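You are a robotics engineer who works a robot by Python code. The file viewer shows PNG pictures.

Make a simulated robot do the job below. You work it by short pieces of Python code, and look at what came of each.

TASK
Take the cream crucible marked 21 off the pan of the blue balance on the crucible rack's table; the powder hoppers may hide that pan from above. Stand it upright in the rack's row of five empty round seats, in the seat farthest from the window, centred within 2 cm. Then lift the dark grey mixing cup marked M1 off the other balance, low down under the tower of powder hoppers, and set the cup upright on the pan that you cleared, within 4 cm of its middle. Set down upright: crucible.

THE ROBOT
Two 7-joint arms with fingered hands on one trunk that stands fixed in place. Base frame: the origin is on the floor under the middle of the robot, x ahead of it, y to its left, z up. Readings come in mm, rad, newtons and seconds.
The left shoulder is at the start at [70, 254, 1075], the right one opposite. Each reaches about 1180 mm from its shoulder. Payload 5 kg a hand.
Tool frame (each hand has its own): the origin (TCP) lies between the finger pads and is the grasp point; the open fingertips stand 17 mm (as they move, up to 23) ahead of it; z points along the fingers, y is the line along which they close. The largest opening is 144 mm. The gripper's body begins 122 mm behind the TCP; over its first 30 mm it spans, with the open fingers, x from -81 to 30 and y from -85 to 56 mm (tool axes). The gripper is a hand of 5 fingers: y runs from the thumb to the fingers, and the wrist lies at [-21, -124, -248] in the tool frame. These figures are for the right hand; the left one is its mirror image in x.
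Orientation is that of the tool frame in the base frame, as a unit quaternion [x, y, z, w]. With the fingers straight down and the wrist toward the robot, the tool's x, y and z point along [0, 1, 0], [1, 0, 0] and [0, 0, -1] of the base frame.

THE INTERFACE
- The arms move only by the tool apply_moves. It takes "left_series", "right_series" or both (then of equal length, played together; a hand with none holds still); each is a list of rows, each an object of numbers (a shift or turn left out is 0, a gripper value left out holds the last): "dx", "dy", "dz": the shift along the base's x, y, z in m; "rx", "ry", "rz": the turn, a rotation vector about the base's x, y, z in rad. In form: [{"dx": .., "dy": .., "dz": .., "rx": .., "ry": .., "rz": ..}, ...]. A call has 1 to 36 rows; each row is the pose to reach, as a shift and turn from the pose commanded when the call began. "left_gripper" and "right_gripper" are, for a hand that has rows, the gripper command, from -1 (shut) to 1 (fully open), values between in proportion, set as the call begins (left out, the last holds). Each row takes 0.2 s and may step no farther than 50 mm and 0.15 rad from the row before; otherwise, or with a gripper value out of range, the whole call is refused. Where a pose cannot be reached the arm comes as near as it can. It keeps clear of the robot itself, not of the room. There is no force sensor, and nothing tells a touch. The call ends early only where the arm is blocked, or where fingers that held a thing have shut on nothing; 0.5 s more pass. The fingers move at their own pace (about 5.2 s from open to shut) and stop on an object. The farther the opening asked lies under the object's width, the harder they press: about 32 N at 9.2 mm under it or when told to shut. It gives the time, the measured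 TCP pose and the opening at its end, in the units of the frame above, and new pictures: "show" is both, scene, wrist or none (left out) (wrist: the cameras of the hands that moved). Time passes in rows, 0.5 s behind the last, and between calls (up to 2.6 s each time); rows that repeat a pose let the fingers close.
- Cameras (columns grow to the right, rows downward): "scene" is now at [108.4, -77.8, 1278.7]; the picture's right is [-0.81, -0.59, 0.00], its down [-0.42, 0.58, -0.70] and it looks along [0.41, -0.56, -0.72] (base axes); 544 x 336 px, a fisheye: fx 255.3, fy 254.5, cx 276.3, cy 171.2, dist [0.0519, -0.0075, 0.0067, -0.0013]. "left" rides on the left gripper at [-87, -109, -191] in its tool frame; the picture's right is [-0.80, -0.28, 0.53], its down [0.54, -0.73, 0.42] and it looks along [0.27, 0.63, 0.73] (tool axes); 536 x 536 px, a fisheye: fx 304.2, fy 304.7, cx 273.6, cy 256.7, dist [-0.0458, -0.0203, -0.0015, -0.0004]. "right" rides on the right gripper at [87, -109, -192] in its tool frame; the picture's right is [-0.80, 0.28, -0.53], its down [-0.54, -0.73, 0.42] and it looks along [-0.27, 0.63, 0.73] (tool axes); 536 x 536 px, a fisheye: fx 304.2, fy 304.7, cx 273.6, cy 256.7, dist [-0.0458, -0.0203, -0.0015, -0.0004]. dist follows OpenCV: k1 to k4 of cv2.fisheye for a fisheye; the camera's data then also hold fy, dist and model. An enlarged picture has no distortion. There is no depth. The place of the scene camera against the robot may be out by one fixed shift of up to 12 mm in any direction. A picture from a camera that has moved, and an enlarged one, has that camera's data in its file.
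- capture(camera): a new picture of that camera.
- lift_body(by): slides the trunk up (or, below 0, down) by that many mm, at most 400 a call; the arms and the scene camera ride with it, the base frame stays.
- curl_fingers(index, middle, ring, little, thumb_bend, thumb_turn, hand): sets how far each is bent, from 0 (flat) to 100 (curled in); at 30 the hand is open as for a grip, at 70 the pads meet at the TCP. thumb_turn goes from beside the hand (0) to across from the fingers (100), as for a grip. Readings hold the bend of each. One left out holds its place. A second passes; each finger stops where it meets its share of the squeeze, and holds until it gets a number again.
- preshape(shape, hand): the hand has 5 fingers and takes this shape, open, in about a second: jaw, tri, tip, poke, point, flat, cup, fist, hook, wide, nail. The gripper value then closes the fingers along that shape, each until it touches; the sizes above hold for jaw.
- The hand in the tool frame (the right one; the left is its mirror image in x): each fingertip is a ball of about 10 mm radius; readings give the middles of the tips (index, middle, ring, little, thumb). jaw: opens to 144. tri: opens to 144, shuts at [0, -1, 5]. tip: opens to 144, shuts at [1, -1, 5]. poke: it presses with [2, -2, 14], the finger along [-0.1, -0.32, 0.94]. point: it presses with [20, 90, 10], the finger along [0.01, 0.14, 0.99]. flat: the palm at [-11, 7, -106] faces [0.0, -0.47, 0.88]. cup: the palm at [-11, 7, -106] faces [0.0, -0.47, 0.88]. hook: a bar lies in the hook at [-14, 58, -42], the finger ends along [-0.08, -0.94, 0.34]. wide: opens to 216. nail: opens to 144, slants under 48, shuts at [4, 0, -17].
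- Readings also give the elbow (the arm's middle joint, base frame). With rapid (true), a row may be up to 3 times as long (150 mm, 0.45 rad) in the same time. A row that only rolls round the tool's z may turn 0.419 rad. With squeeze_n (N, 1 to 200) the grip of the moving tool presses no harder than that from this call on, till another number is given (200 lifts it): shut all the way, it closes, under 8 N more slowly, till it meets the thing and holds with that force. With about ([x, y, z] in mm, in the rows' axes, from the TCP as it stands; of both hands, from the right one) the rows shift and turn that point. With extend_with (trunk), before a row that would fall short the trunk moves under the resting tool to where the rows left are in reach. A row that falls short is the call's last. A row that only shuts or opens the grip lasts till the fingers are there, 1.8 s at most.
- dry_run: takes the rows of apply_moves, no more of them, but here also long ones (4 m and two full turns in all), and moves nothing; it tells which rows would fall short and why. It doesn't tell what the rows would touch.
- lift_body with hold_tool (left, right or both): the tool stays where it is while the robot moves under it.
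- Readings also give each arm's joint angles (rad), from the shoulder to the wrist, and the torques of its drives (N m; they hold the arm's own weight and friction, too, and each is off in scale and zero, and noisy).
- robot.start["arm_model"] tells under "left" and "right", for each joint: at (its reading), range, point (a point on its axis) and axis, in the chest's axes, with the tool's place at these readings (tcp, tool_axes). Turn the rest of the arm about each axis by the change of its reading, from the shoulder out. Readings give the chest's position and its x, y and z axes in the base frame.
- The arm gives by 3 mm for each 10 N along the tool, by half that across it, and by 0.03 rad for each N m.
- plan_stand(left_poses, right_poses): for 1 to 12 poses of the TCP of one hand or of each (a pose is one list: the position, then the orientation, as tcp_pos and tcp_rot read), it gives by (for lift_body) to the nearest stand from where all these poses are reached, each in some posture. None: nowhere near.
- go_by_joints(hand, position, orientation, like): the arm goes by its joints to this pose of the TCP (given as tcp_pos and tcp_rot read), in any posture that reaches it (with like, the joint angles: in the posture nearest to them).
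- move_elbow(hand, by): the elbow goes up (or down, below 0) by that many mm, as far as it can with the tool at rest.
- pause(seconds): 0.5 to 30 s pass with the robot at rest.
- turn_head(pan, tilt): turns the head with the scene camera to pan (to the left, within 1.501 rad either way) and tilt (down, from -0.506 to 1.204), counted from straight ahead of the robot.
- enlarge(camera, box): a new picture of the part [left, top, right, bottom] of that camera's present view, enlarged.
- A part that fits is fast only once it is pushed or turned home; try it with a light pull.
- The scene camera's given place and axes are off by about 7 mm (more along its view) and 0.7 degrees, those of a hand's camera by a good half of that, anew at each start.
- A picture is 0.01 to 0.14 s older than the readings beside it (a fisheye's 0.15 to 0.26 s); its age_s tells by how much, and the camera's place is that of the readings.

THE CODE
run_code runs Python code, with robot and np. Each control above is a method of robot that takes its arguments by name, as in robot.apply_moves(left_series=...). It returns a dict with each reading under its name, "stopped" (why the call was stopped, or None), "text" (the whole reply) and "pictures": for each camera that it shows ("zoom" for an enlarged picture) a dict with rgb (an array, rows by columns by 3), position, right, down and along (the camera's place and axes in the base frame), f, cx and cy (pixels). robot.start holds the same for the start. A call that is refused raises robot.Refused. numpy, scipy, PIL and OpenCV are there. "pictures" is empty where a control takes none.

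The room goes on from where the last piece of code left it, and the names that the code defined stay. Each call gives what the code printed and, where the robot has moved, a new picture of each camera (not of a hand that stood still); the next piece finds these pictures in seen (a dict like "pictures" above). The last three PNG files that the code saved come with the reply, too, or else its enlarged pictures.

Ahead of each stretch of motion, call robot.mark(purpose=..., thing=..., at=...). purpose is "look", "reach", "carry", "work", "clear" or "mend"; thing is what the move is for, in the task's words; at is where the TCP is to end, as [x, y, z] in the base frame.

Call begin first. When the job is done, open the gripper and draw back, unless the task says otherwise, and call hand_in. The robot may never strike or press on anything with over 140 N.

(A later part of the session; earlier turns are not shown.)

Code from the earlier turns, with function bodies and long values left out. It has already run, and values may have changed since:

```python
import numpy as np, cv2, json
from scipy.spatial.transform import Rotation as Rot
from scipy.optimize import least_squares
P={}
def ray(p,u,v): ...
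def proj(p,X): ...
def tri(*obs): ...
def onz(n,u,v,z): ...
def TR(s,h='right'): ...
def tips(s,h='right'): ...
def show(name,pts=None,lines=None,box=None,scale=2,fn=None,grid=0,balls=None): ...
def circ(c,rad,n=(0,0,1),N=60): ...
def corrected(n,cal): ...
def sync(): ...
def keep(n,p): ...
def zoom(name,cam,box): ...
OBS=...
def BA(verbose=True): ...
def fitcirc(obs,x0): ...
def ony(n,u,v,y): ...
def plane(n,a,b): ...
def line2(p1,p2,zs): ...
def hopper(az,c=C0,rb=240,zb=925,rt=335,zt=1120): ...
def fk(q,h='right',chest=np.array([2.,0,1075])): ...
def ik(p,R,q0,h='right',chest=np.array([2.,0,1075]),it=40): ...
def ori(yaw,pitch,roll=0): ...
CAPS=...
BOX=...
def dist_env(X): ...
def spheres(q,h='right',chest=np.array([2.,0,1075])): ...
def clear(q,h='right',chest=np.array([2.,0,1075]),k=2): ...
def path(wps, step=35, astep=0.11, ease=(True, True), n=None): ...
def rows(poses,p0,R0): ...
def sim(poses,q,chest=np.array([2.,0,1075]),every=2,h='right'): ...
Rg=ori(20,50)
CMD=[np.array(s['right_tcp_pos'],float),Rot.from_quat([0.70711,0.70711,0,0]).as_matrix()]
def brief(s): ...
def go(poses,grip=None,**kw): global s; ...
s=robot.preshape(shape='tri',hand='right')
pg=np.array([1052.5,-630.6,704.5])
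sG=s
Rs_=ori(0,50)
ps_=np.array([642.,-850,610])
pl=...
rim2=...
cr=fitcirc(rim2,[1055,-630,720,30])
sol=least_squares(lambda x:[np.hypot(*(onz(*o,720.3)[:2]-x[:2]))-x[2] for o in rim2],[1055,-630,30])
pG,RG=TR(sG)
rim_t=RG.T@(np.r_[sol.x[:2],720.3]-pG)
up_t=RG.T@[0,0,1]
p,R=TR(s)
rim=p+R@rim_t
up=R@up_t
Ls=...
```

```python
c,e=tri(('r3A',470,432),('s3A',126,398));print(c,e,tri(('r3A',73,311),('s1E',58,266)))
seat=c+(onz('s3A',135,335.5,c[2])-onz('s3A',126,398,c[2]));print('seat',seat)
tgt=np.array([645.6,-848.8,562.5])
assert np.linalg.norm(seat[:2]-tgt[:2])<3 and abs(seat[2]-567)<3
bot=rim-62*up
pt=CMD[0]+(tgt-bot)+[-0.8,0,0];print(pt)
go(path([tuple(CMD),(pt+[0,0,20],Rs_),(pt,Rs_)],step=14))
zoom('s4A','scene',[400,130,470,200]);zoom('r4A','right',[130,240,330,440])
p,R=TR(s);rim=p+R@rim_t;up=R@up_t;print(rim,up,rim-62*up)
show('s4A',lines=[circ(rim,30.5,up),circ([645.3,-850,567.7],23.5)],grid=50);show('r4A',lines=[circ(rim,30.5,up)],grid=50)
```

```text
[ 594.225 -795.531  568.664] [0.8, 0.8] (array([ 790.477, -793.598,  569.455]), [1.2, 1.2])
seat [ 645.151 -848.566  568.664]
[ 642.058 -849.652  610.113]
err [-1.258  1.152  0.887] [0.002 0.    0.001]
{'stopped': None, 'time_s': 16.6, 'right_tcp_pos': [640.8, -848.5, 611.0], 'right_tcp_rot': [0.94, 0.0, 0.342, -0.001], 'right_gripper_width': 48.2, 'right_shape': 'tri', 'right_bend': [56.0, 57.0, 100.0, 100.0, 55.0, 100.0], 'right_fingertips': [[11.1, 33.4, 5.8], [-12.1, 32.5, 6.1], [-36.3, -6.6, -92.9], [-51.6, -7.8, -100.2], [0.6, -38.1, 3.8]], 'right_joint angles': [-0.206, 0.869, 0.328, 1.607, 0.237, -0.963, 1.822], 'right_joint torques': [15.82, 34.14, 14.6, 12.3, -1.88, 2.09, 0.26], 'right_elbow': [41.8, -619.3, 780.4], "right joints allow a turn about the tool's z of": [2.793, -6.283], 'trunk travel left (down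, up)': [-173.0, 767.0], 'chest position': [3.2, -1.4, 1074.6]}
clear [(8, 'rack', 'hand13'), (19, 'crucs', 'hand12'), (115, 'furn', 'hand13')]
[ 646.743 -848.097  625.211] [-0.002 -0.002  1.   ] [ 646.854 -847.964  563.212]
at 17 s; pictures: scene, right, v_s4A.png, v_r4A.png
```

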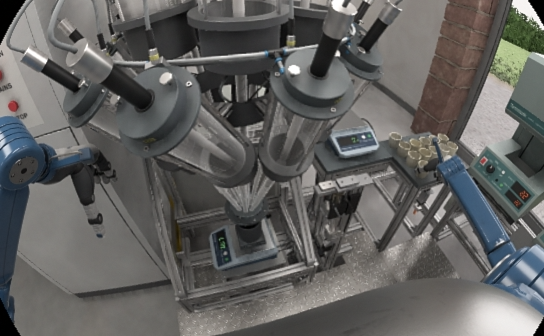

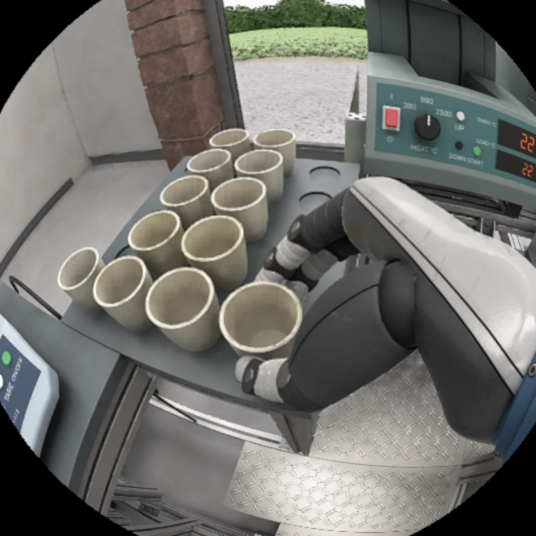

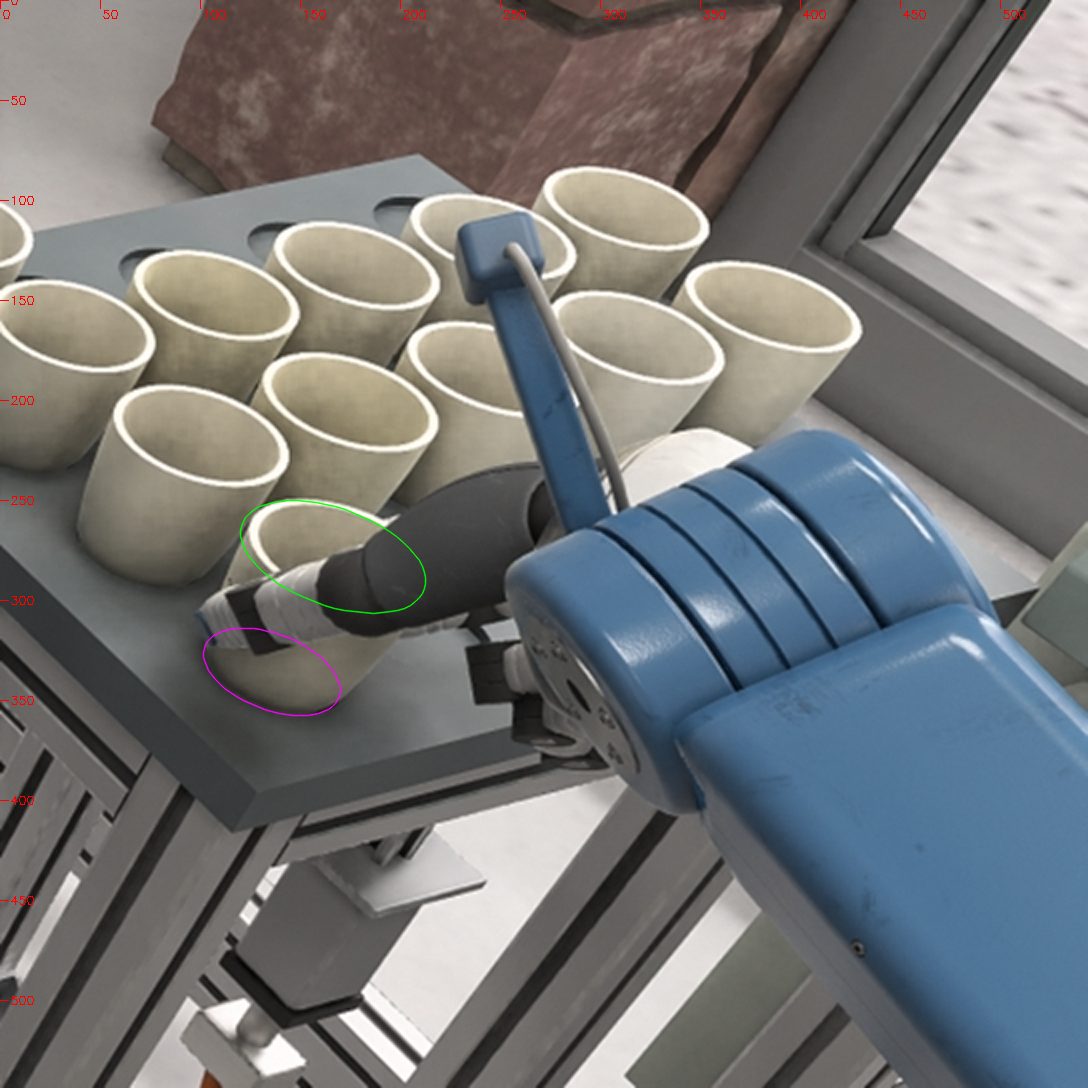

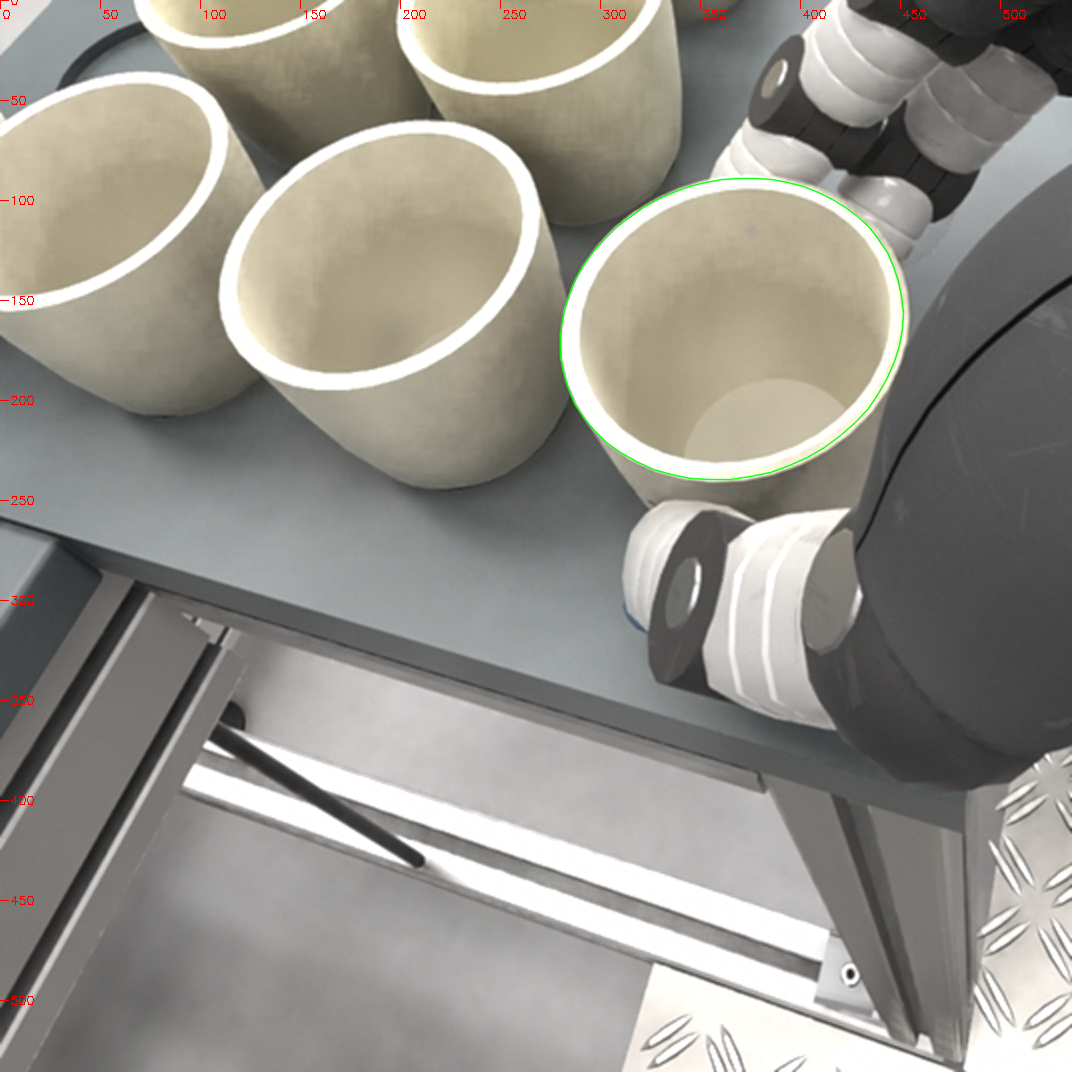

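```python
print('black box',tri(('sH',356,178),('rE',307,267)),tri(('sH',318,277),('rE',245,248)),'white tab',tri(('sH',290,243),('rE',161,183),('s1A',493,145)))
print('disc dir',ray('s0',485,238),onz('s0',485,238,0),onz('s0',485,238,600))
print('furn2',ony('s0',466,148,-1170),ony('s0',506,168,-1170),onz('s0',503,166,655))
cup=np.array([785.5,-104.3,244.])
YAW=30;Rc=ori(YAW,15);fw=np.array([np.cos(np.radians(YAW)),np.sin(np.radians(YAW)),0])
pc=cup+fw*8+[0,0,116]
pret=np.array([570,-845,680.])
plA=path([tuple(CMD),(pret,Rs_)],step=30)
ppre=pc-fw*125+[0,0,8]
plB=path([(pret,Rs_),(np.array([505,-700,665.]),ori(22,40)),(np.array([470,-480,585.]),ori(42,28)),(np.array([505,-260,470.]),ori(45,18)),(np.array([590,-190,395.]),ori(37,15)),(ppre,Rc)],step=42)
q=sim(plA+plB+path([(ppre,Rc),(pc,Rc)]),np.array(s['right_joint angles']))
print(len(plB));print(robot.dry_run(right_series=rows(plA+plB+[(pc,Rc)],*CMD))['text'])
```

```text
black box (array([ 603.794, -472.452,  609.568]), [6.6, 6.6]) (array([ 633.023, -396.586,  468.823]), [0.8, 0.8]) white tab (array([ 606.955, -357.974,  598.305]), [1.5, 1.0, 0.5])
disc dir (array([ 100.426,  -66.291, 1275.049]), array([-0.39 , -0.665, -0.637])) [ -679.919 -1397.106     0.   ] [-312.712 -770.865  600.   ]
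furn2 [ -152.668 -1170.      664.149] [ -368.434 -1170.      667.087] [ -360.647 -1195.179   655.   ]
0 [ 636. -849.  616.] [-0.22  0.87  0.34  1.61  0.24 -0.97  1.82] 0.0 [  40. -619.  784.] [(10, 'rack', 'hand13'), (25, 'crucs', 'hand12')]
2 [ 605. -847.  646.] [-0.33  0.89  0.45  1.71  0.29 -1.01  1.81] 0.0 [   8. -625.  796.] [(43, 'rack', 'hand13'), (59, 'crucs', 'hand12')]
4 [ 575. -845.  675.] [-0.43  0.88  0.56  1.8   0.33 -1.05  1.79] 0.0 [ -21. -626.  806.] [(82, 'rack', 'hand13'), (98, 'crucs', 'hand12')]
6 [ 564. -834.  680.] [-0.48  0.86  0.61  1.84  0.36 -1.02  1.76] 0.0 [ -39. -621.  806.] [(91, 'rack', 'hand13'), (108, 'crucs', 'hand12')]
8 [ 534. -777.  676.] [-0.64  0.77  0.69  1.96  0.46 -0.84  1.66] 0.0 [ -99. -596.  804.] [(94, 'rack', 'hand13'), (122, 'crucs', 'hand12')]
10 [ 505. -702.  665.] [-0.79  0.7   0.71  2.05  0.56 -0.62  1.55] 0.0 [-154. -572.  815.] [(93, 'rack', 'hand13'), (136, 'post', 'hand9')]
12 [ 488. -625.  645.] [-0.88  0.68  0.64  2.1   0.63 -0.42  1.47] 0.0 [-184. -562.  830.] [(116, 'rack', 'hand13'), (137, 'post', 'hand9')]
14 [ 475. -550.  616.] [-0.93  0.67  0.51  2.11  0.65 -0.24  1.41] 0.0 [-195. -559.  838.] [(83, 'post', 'hand12'), (173, 'rack', 'hand14')]
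16 [ 470. -476.  583.] [-0.88  0.61  0.36  2.1   0.6  -0.14  1.36] 0.0 [-197. -533.  810.] [(50, 'post', 'hand12'), (236, 'rack', 'hand14')]
18 [ 474. -402.  550.] [-0.79  0.5   0.22  2.08  0.53 -0.1   1.3 ] 0.0 [-195. -484.  764.] [(44, 'post', 'hand12'), (238, 'beamR', 'hand13')]
20 [ 486. -330.  515.] [-0.7   0.39  0.09  2.02  0.47 -0.04  1.25] 0.0 [-182. -435.  723.] [(32, 'post', 'hand12'), (174, 'beamR', 'hand13')]
22 [ 504. -263.  472.] [-0.61  0.29 -0.03  1.9   0.42  0.04  1.2 ] 0.0 [-157. -388.  687.] [(14, 'post', 'hand12'), (118, 'beamR', 'hand13')]
24 [ 546. -215.  424.] [-0.48  0.14 -0.07  1.72  0.37  0.13  1.14] 0.0 [-114. -315.  648.] [(19, 'post', 'hand14'), (64, 'beamR', 'hand13')]
26 [ 610. -182.  387.] [-0.34 -0.04 -0.02  1.53  0.32  0.18  1.06] 0.0 [ -51. -233.  622.] [(24, 'beamR', 'hand14'), (26, 'post', 'hand11')]
28 [ 672. -165.  370.] [-0.2  -0.16  0.06  1.37  0.29  0.22  0.99] 0.0 [  14. -179.  615.] [(21, 'beamR', 'hand14'), (41, 'post', 'hand11')]
30 [ 694. -157.  367.] [-0.15 -0.19  0.08  1.32  0.28  0.23  0.97] 0.001 [  37. -166.  615.] [(23, 'beamR', 'hand11'), (49, 'post', 'hand11')]
32 [ 740. -131.  364.] [-0.04 -0.23  0.11  1.2   0.27  0.25  0.93] 0.0 [  86. -149.  618.] [(46, 'beamR', 'hand11'), (58, 'lpan', 'hand14')]
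34 [ 784. -105.  361.] [ 0.07 -0.26  0.13  1.05  0.26  0.29  0.9 ] 0.0 [ 138. -137.  626.] [(38, 'ring', 'hand5'), (50, 'lpan', 'hand14')]
35 [ 792. -100.  360.] [ 0.09 -0.27  0.14  1.03  0.26  0.3   0.9 ] 0.001 [ 147. -135.  628.] [(36, 'ring', 'hand5'), (49, 'lpan', 'hand14')]
24
every row is in reach
right fingertips at the last pose, as now bent (base frame): [[816.0, -124.0, 371.0], [810.0, -126.0, 347.0], [702.0, -143.0, 350.0], [692.0, -147.0, 336.0], [775.0, -64.0, 360.0]]
at 17 s; pictures: scene
```

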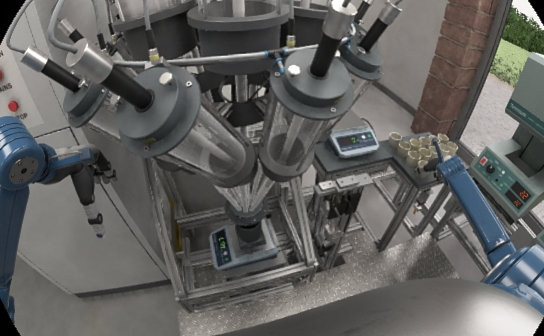

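```python
for uv in [(42,458),(50,445),(152,515),(140,493)]:
    print(uv,ray('r0',*uv)[1],onz('r0',*uv,0),onz('r0',*uv,300),onz('r0',*uv,600))
show('s0',box=[380,130,544,336],scale=5,grid=20)
show('r0',box=[0,380,260,536],scale=4,grid=20)
keep('r4',seen['right']);show('r4',grid=50)
```

```text
(42, 458) [-0.339  0.106 -0.935] [  58.812 -435.679    0.   ] [ 167.691 -469.571  300.   ] [ 276.57  -503.463  600.   ]
(50, 445) [-0.273  0.093 -0.957] [ 142.005 -452.166    0.   ] [ 227.546 -481.433  300.   ] [ 313.087 -510.7    600.   ]
(152, 515) [-0.325 -0.266 -0.908] [  64.49  -869.819    0.   ] [ 171.777 -781.923  300.   ] [ 279.063 -694.026  600.   ]
(140, 493) [-0.262 -0.216 -0.94 ] [ 148.907 -802.471    0.   ] [ 232.512 -733.468  300.   ] [ 316.117 -664.464  600.   ]
at 17 s; pictures: v_s0.png, v_r0.png, v_r4.png
```

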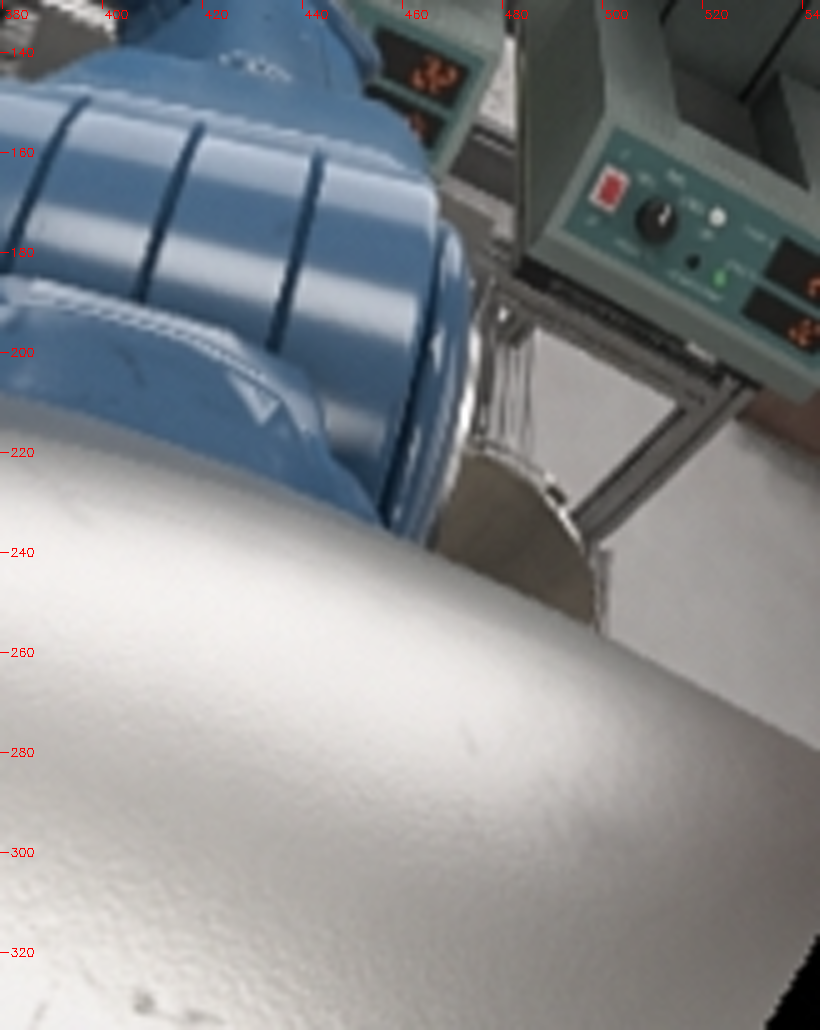

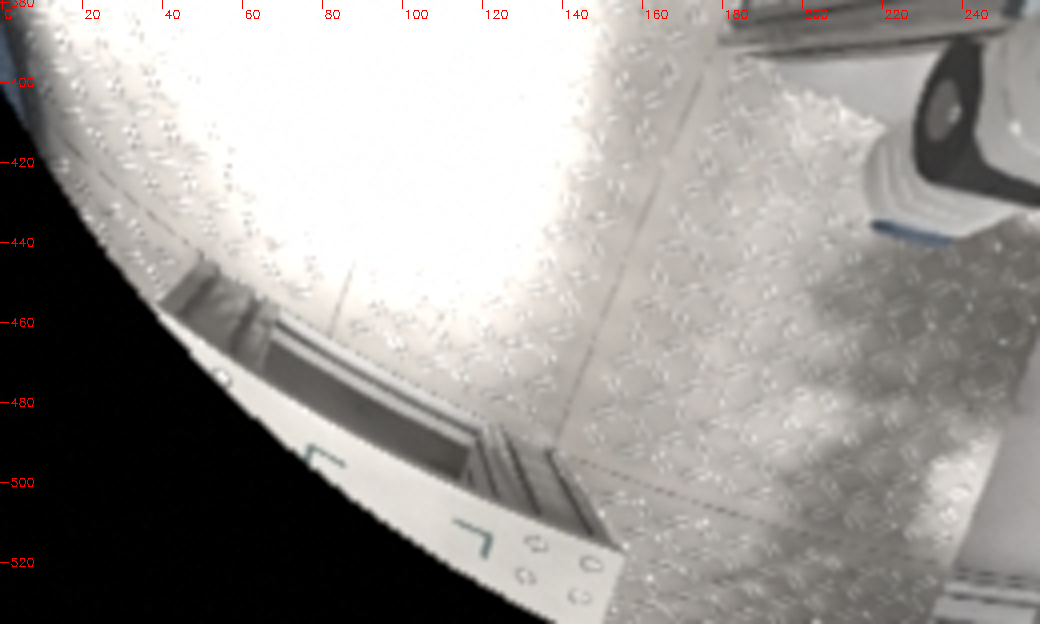

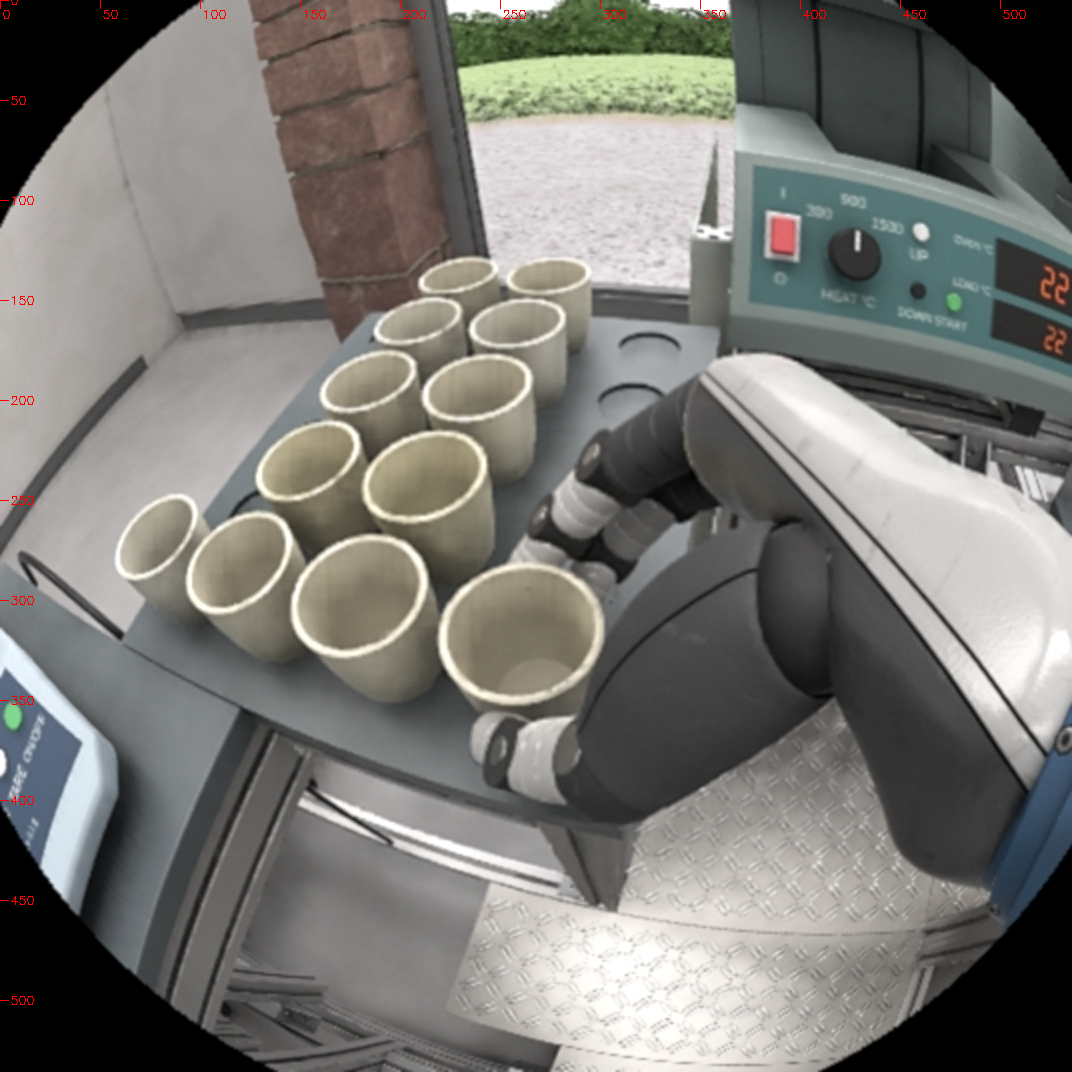

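```python
pret=np.array([578,-835,690.])
robot.mark(purpose='clear',thing='cream crucible marked 21',at=pret.tolist())
go([tuple(CMD)],grip=0.15)
go(path([tuple(CMD),(CMD[0]+[-35,0,42],Rs_),(pret,ori(3,48))],step=30),grip=1)
robot.mark(purpose='look',thing='free room for the elbow on the way to the mixing cup M1',at=pret.tolist())
s=robot.turn_head(pan=-1.5,tilt=0.7);keep('s5',s['pictures']['scene']);print(P['s5']['position'])
show('s5',grid=50)
```

```text
err [-1.458  0.852  0.787] [0.002 0.    0.001]
{'stopped': None, 'time_s': 18.3, 'right_tcp_pos': [640.6, -848.8, 610.9], 'right_tcp_rot': [0.94, 0.0, 0.342, -0.001], 'right_gripper_width': 83.3, 'right_shape': 'tri', 'right_bend': [47.0, 47.0, 95.0, 96.0, 47.0, 100.0], 'right_fingertips': [[11.8, 50.8, 5.6], [-11.8, 51.3, 6.2], [-35.3, -10.2, -78.5], [-52.4, -10.9, -88.2], [-0.9, -52.5, 3.3]], 'right_joint angles': [-0.206, 0.869, 0.33, 1.606, 0.237, -0.963, 1.822], 'right_joint torques': [14.51, 33.84, 13.88, 12.46, -1.73, 1.94, 0.17], 'right_elbow': [41.8, -619.3, 780.4], "right joints allow a turn about the tool's z of": [2.793, -6.283], 'trunk travel left (down, up)': [-173.0, 767.0], 'chest position': [3.2, -1.3, 1074.6]}
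clear [(9, 'rack', 'hand13'), (20, 'crucs', 'hand12'), (114, 'furn', 'hand13')]
err [-0.8  0.3  0. ] [-0.002  0.005 -0.002]
{'stopped': None, 'time_s': 20.6, 'right_tcp_pos': [577.2, -834.7, 690.0], 'right_tcp_rot': [0.934, 0.024, 0.356, -0.008], 'right_gripper_width': 136.0, 'right_shape': 'tri', 'right_bend': [30.0, 30.0, 95.0, 96.0, 33.0, 97.0], 'right_fingertips': [[12.0, 82.0, 5.2], [-11.8, 82.0, 4.7], [-35.9, -10.4, -79.5], [-52.9, -11.6, -87.8], [0.2, -82.7, 2.6]], 'right_joint angles': [-0.463, 0.871, 0.604, 1.84, 0.375, -1.012, 1.749], 'right_joint torques': [9.26, 30.81, 15.17, 11.42, -1.74, 2.19, 0.21], 'right_elbow': [-29.6, -625.7, 808.0], "right joints allow a turn about the tool's z of": [1.92, -5.411], 'trunk travel left (down, up)': [-173.0, 767.0], 'chest position': [2.9, -1.3, 1074.8]}
clear [(95, 'rack', 'hand13'), (103, 'crucs', 'hand12'), (128, 'furn', 'hand13')]
[  57.575  -87.947 1283.999]
at 23 s; pictures: scene, right, v_s5.png
```

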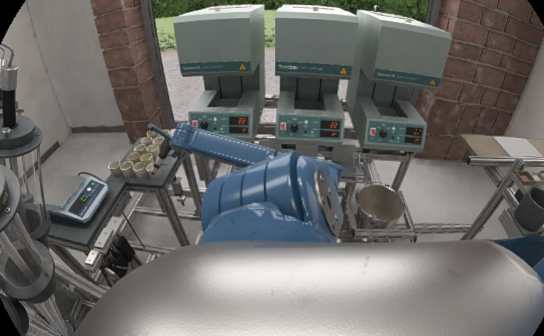

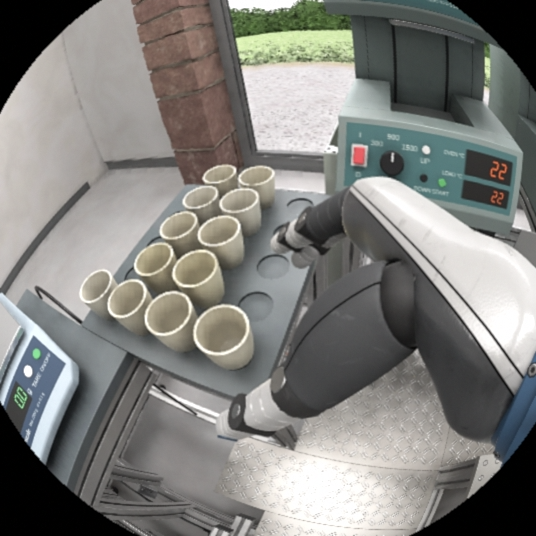

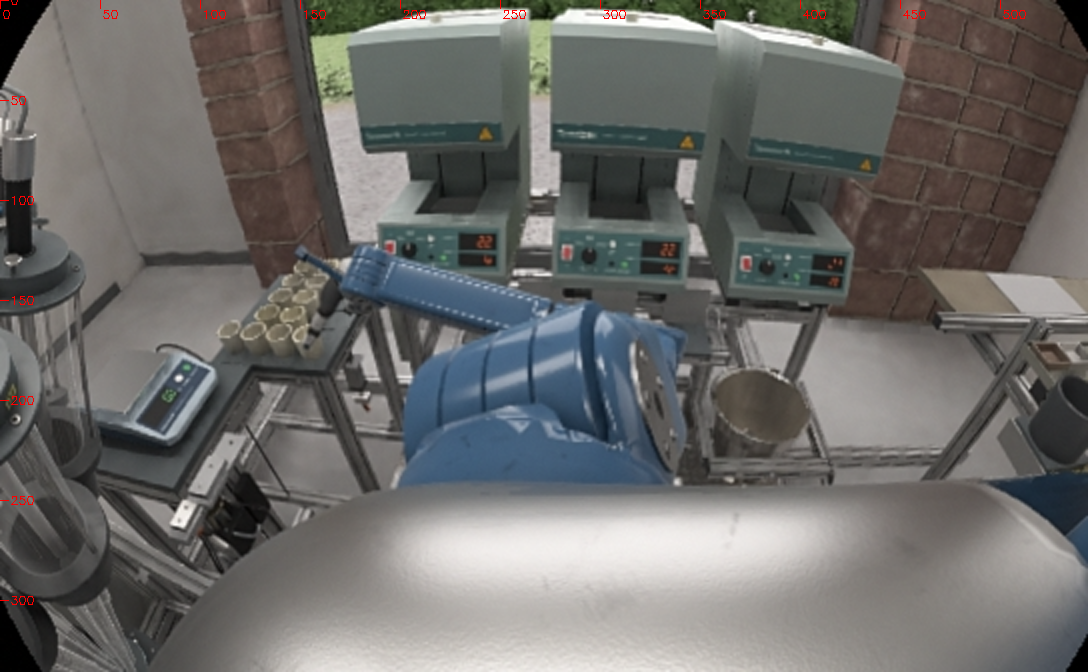

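```python
keep('r5',seen['right'])
print('bucket lug',tri(('s5',391,187),('s0',491,228)),'check switch3',tri(('s5',373,131.5),('s0',501.5,167)))
zoom('r5A','right',[430,425,510,510]);zoom('r5B','right',[140,240,310,400]);zoom('s5A','scene',[320,150,440,255])
show('r5A',grid=50);show('r5B',lines=[circ([645.2,-848.8,624.5],30.5),circ([645,-918.7,568],23.5)],grid=50);show('s5A',grid=50)
```

```text
bucket lug (array([ -453.603, -1013.089,   437.407]), [14.1, 14.1]) check switch3 (array([ -359.076, -1195.349,   644.457]), [2.1, 2.1])
at 25 s; pictures: v_r5A.png, v_r5B.png, v_s5A.png
```

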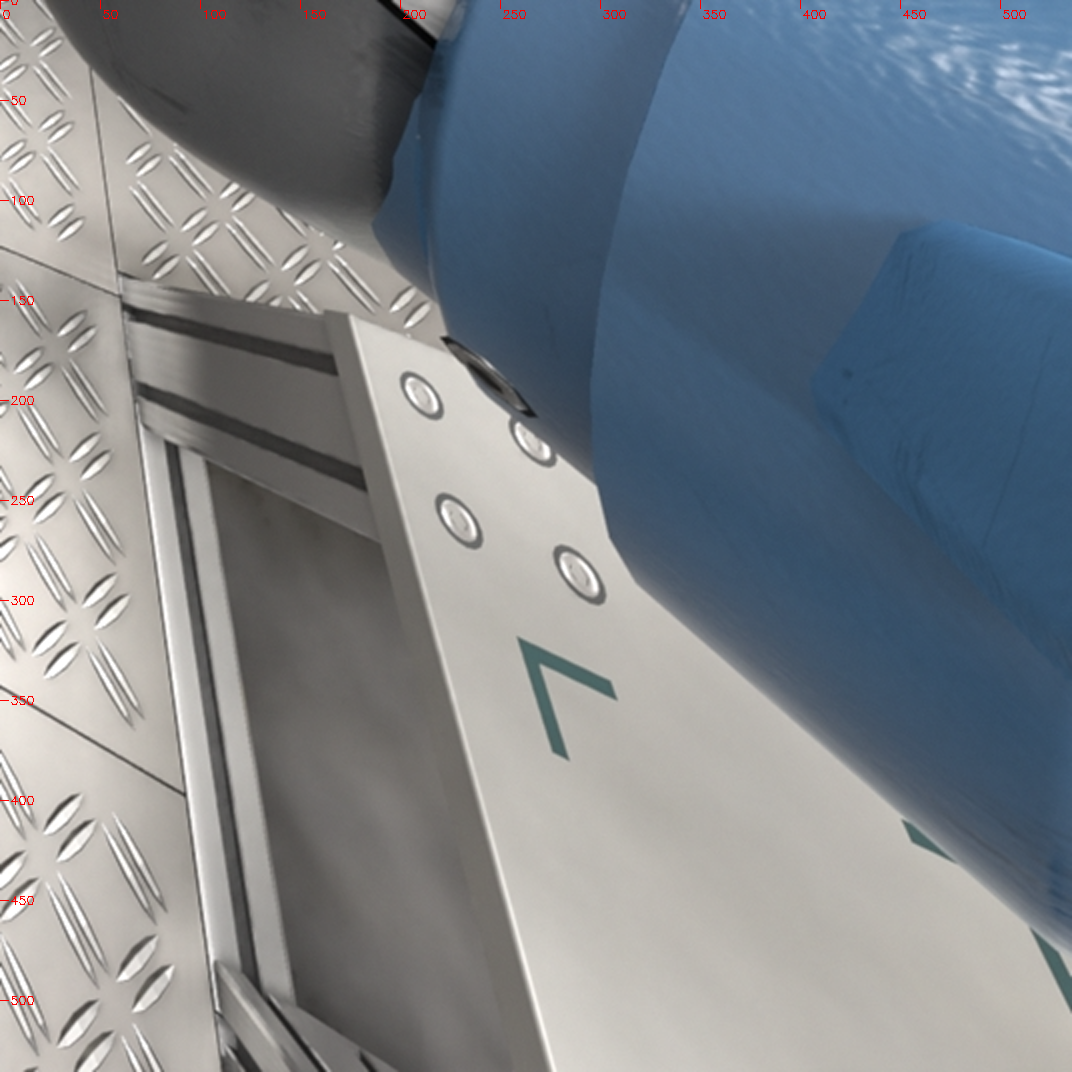

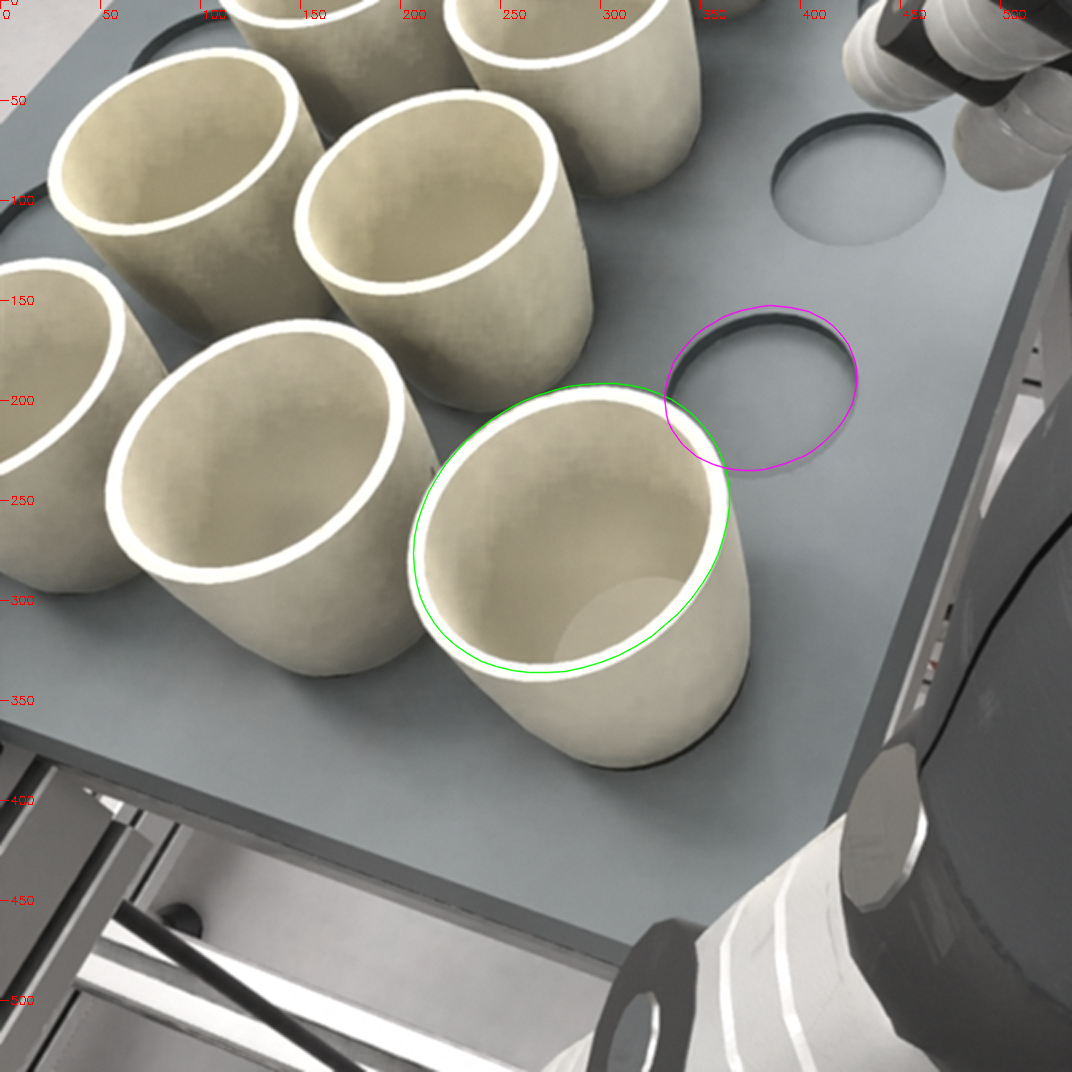

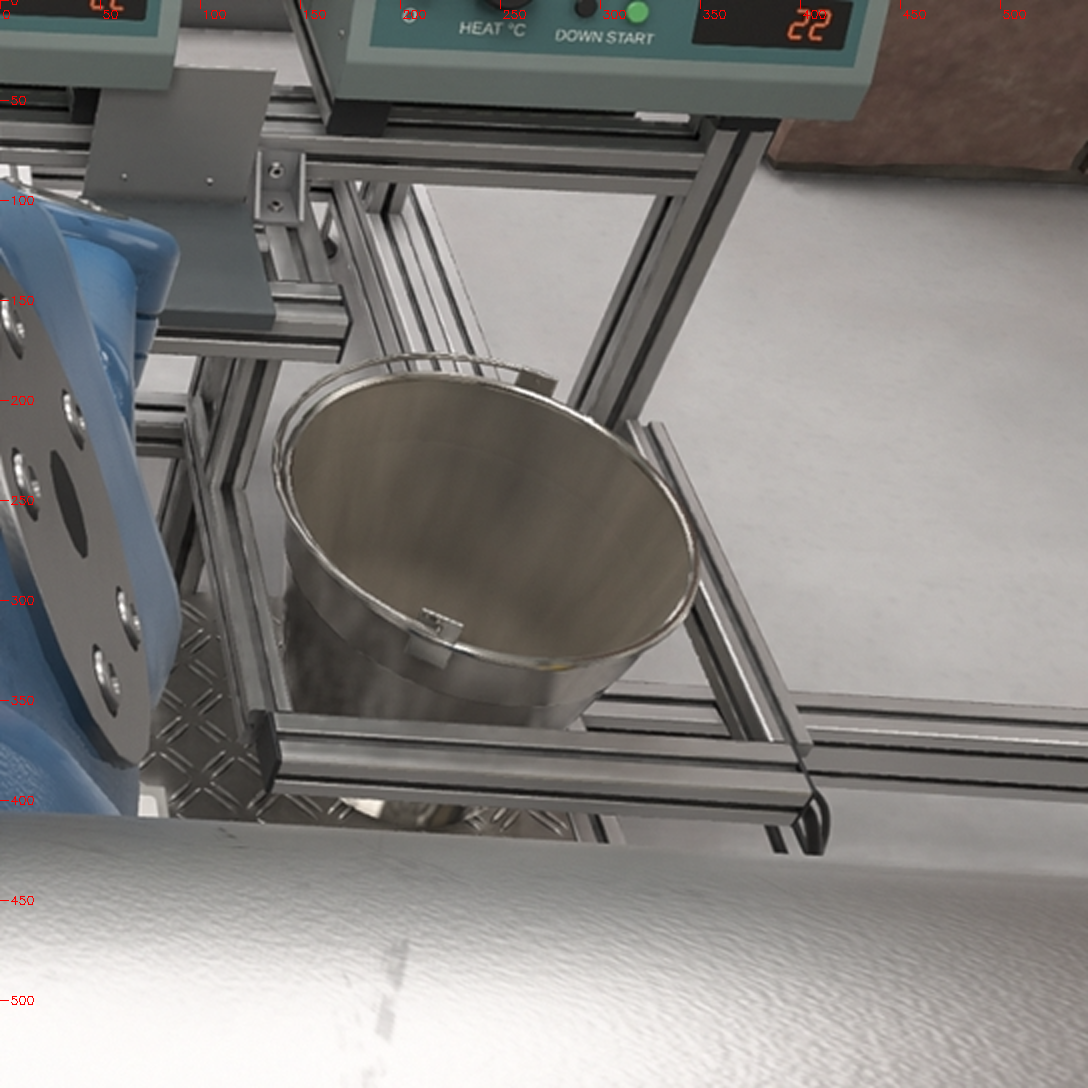

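```python
print('stand corner',tri(('r5A',175,157),('r0',155,516)))
BOX+=[('stand',[-250,-810,0],[155,-440,260]),('bucket',[-600,-1100,0],[-150,-650,480])]
YAW=28;Rc=ori(YAW,15);fw=np.array([np.cos(np.radians(YAW)),np.sin(np.radians(YAW)),0])
pc=cup+fw*8+[0,0,116]
ppre=pc-fw*115+[0,8,6]
plB=path([tuple(CMD),(np.array([505,-680,685.]),ori(18,38)),(np.array([462,-460,625.]),ori(33,26)),(np.array([478,-250,530.]),ori(38,18)),(np.array([570,-160,425.]),ori(33,15)),(ppre,Rc)],step=44)
q=sim(plB+path([(ppre,Rc),(pc,Rc)]),np.array(s['right_joint angles']))
print(len(plB));print(robot.dry_run(right_series=rows(plB+[(pc,Rc)],*CMD))['text'])
print(robot.plan_stand(right_poses=[list(p)+list(Rot.from_matrix(R).as_quat()) for p,R in plB[::3]+[(pc,Rc)]])['text'])
```

```text
stand corner (array([ 159.447, -801.869,  276.053]), [5.3, 5.3])
0 [ 570. -822.  690.] [-0.49  0.85  0.62  1.86  0.38 -0.98  1.74] 0.0 [ -43. -618.  802.] [(93, 'rack', 'hand13'), (105, 'crucs', 'hand12')]
2 [ 536. -758.  689.] [-0.63  0.74  0.69  2.01  0.42 -0.86  1.68] 0.0 [-102. -584.  791.] [(102, 'rack', 'hand13'), (127, 'crucs', 'hand12')]
4 [ 504. -678.  685.] [-0.74  0.62  0.7   2.15  0.45 -0.71  1.63] 0.0 [-157. -544.  786.] [(113, 'rack', 'hand13'), (119, 'post', 'hand9')]
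6 [ 482. -597.  670.] [-0.82  0.53  0.64  2.23  0.45 -0.55  1.58] 0.0 [-197. -507.  785.] [(133, 'post', 'hand9'), (152, 'rack', 'hand13')]
8 [ 466. -517.  645.] [-0.85  0.44  0.52  2.26  0.41 -0.39  1.53] 0.0 [-222. -470.  779.] [(79, 'post', 'hand12'), (213, 'rack', 'hand13')]
10 [ 462. -436.  617.] [-0.83  0.34  0.38  2.26  0.34 -0.29  1.47] 0.0 [-230. -423.  757.] [(66, 'post', 'hand12'), (256, 'hop194', 'upper')]
12 [ 466. -356.  586.] [-0.79  0.24  0.23  2.23  0.26 -0.21  1.41] 0.0 [-227. -370.  731.] [(60, 'post', 'hand12'), (252, 'beamR', 'hand13')]
14 [ 473. -279.  549.] [-0.74  0.13  0.1   2.15  0.18 -0.11  1.35] 0.0 [-216. -316.  708.] [(51, 'post', 'hand12'), (201, 'beamR', 'hand13')]
16 [ 495. -214.  498.] [-0.65  0.    0.02  1.99  0.12 -0.    1.29] 0.0 [-187. -254.  682.] [(49, 'post', 'hand12'), (152, 'beamR', 'hand13')]
18 [ 545. -170.  445.] [-0.52 -0.14  0.02  1.78  0.07  0.1   1.23] 0.0 [-128. -191.  654.] [(58, 'post', 'hand14'), (101, 'beamR', 'hand13')]
20 [ 614. -152.  398.] [-0.34 -0.23  0.08  1.55  0.04  0.18  1.18] 0.0 [ -48. -149.  633.] [(53, 'beamR', 'hand14'), (58, 'post', 'hand11')]
22 [ 679. -147.  370.] [-0.17 -0.28  0.16  1.35  0.02  0.23  1.14] 0.0 [  27. -127.  625.] [(39, 'beamR', 'hand14'), (61, 'post', 'hand11')]
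24 [ 700. -143.  365.] [-0.12 -0.3   0.18  1.29  0.02  0.25  1.12] 0.001 [  50. -122.  625.] [(38, 'beamR', 'hand11'), (65, 'lpan', 'hand14')]
26 [ 743. -123.  363.] [-0.02 -0.32  0.22  1.17  0.01  0.27  1.08] 0.0 [  96. -111.  629.] [(55, 'beamR', 'hand11'), (55, 'lpan', 'hand14')]
28 [ 785. -104.  360.] [ 0.09 -0.34  0.27  1.04  0.    0.31  1.05] 0.0 [ 144. -104.  636.] [(38, 'ring', 'hand5'), (50, 'lpan', 'hand14')]
29 [ 793. -101.  360.] [ 0.11 -0.35  0.28  1.02  0.    0.31  1.04] 0.001 [ 153. -103.  638.] [(37, 'ring', 'hand5'), (49, 'lpan', 'hand14')]
24
every row is in reach
right fingertips at the last pose, as now bent (base frame): [[837.0, -168.0, 371.0], [831.0, -171.0, 348.0], [711.0, -131.0, 346.0], [699.0, -135.0, 333.0], [755.0, -25.0, 360.0]]
by: 0.0
at 27 s; pictures: scene
```

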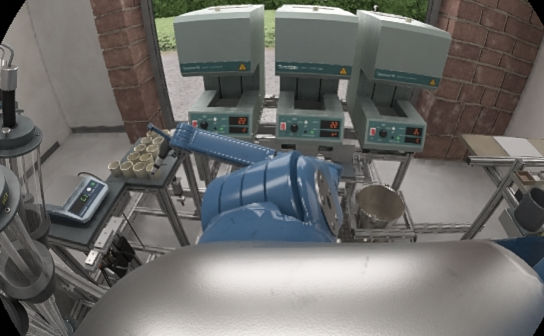

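```python
robot.mark(purpose='reach',thing='dark grey mixing cup marked M1',at=pc.tolist())
robot.turn_head(pan=-0.4,tilt=0.75)
s=robot.preshape(shape='jaw',hand='right')
go(plB,grip=1,squeeze_n=35)
```

```text
err [-0.525  0.433 -0.1  ] [-0.001  0.001 -0.   ]
{'stopped': None, 'time_s': 37.1, 'right_tcp_pos': [690.5, -146.1, 365.9], 'right_tcp_rot': [0.77, 0.192, 0.59, -0.147], 'right_gripper_width': 137.4, 'right_shape': 'jaw', 'right_bend': [30.0, 30.0, 30.0, 30.0, 33.0, 97.0], 'right_fingertips': [[9.2, 82.1, 3.7], [-15.2, 81.9, 5.0], [-39.4, 82.6, 0.0], [-61.1, 80.2, -26.0], [0.2, -82.7, 2.6]], 'right_joint angles': [-0.14, -0.012, -0.213, 1.316, 1.147, 0.422, 0.337], 'right_joint torques': [14.65, -3.96, -2.61, 18.46, -1.44, 1.93, 0.02], 'right_elbow': [39.5, -241.0, 607.2], "right joints allow a turn about the tool's z of": [0.175, -4.014], 'trunk travel left (down, up)': [-173.0, 767.0], 'chest position': [2.9, 0.5, 1074.4]}
clear [(37, 'beamR', 'hand11'), (62, 'post', 'hand11'), (69, 'lpan', 'hand14')]
at 37 s; pictures: scene, right
```

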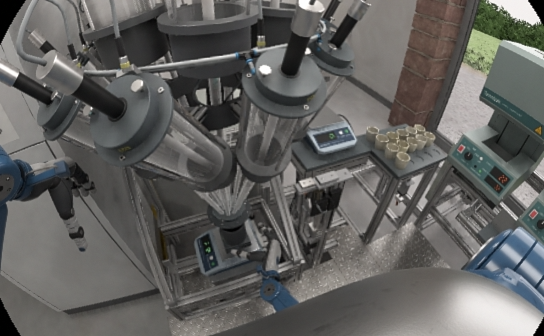

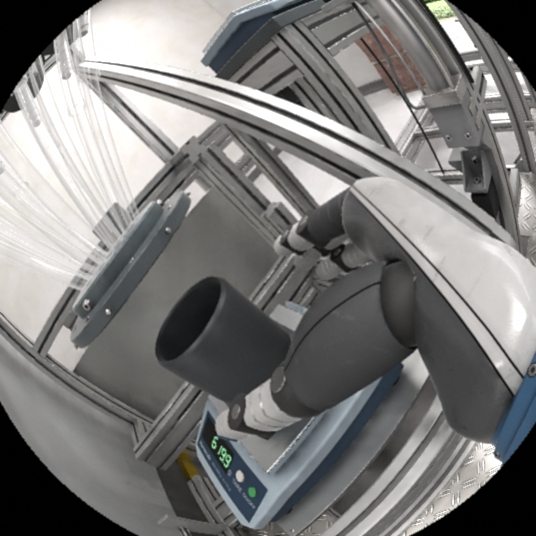

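```python
keep('r6',seen['right']);keep('s6',seen['scene'])
def cupl(c,R=np.eye(3)):
    sq=lambda z,h:c+np.array([[-h,-h,z],[-h,h,z],[h,h,z],[h,-h,z],[-h,-h,z]])@R.T
    return [circ(c+R[:,2]*142,57,R[:,2]),circ(c+R[:,2]*37,57,R[:,2]),sq(37,58.5),sq(2,60)]
zoom('s6A','scene',[185,195,305,310])
show('r6',lines=cupl(cup)+[circ([791,-105,459],90.6),np.linspace(CAPS[-3][1],CAPS[-3][2],30)],pts=[tri(*OBS[k])[0] for k in['lgreen','lwhite','lpan1']],grid=50)
show('s6A',lines=cupl(cup),balls=[(t,10) for t in tips(s)],grid=50)
```

```text
at 39 s; pictures: v_r6.png, v_s6A.png
```

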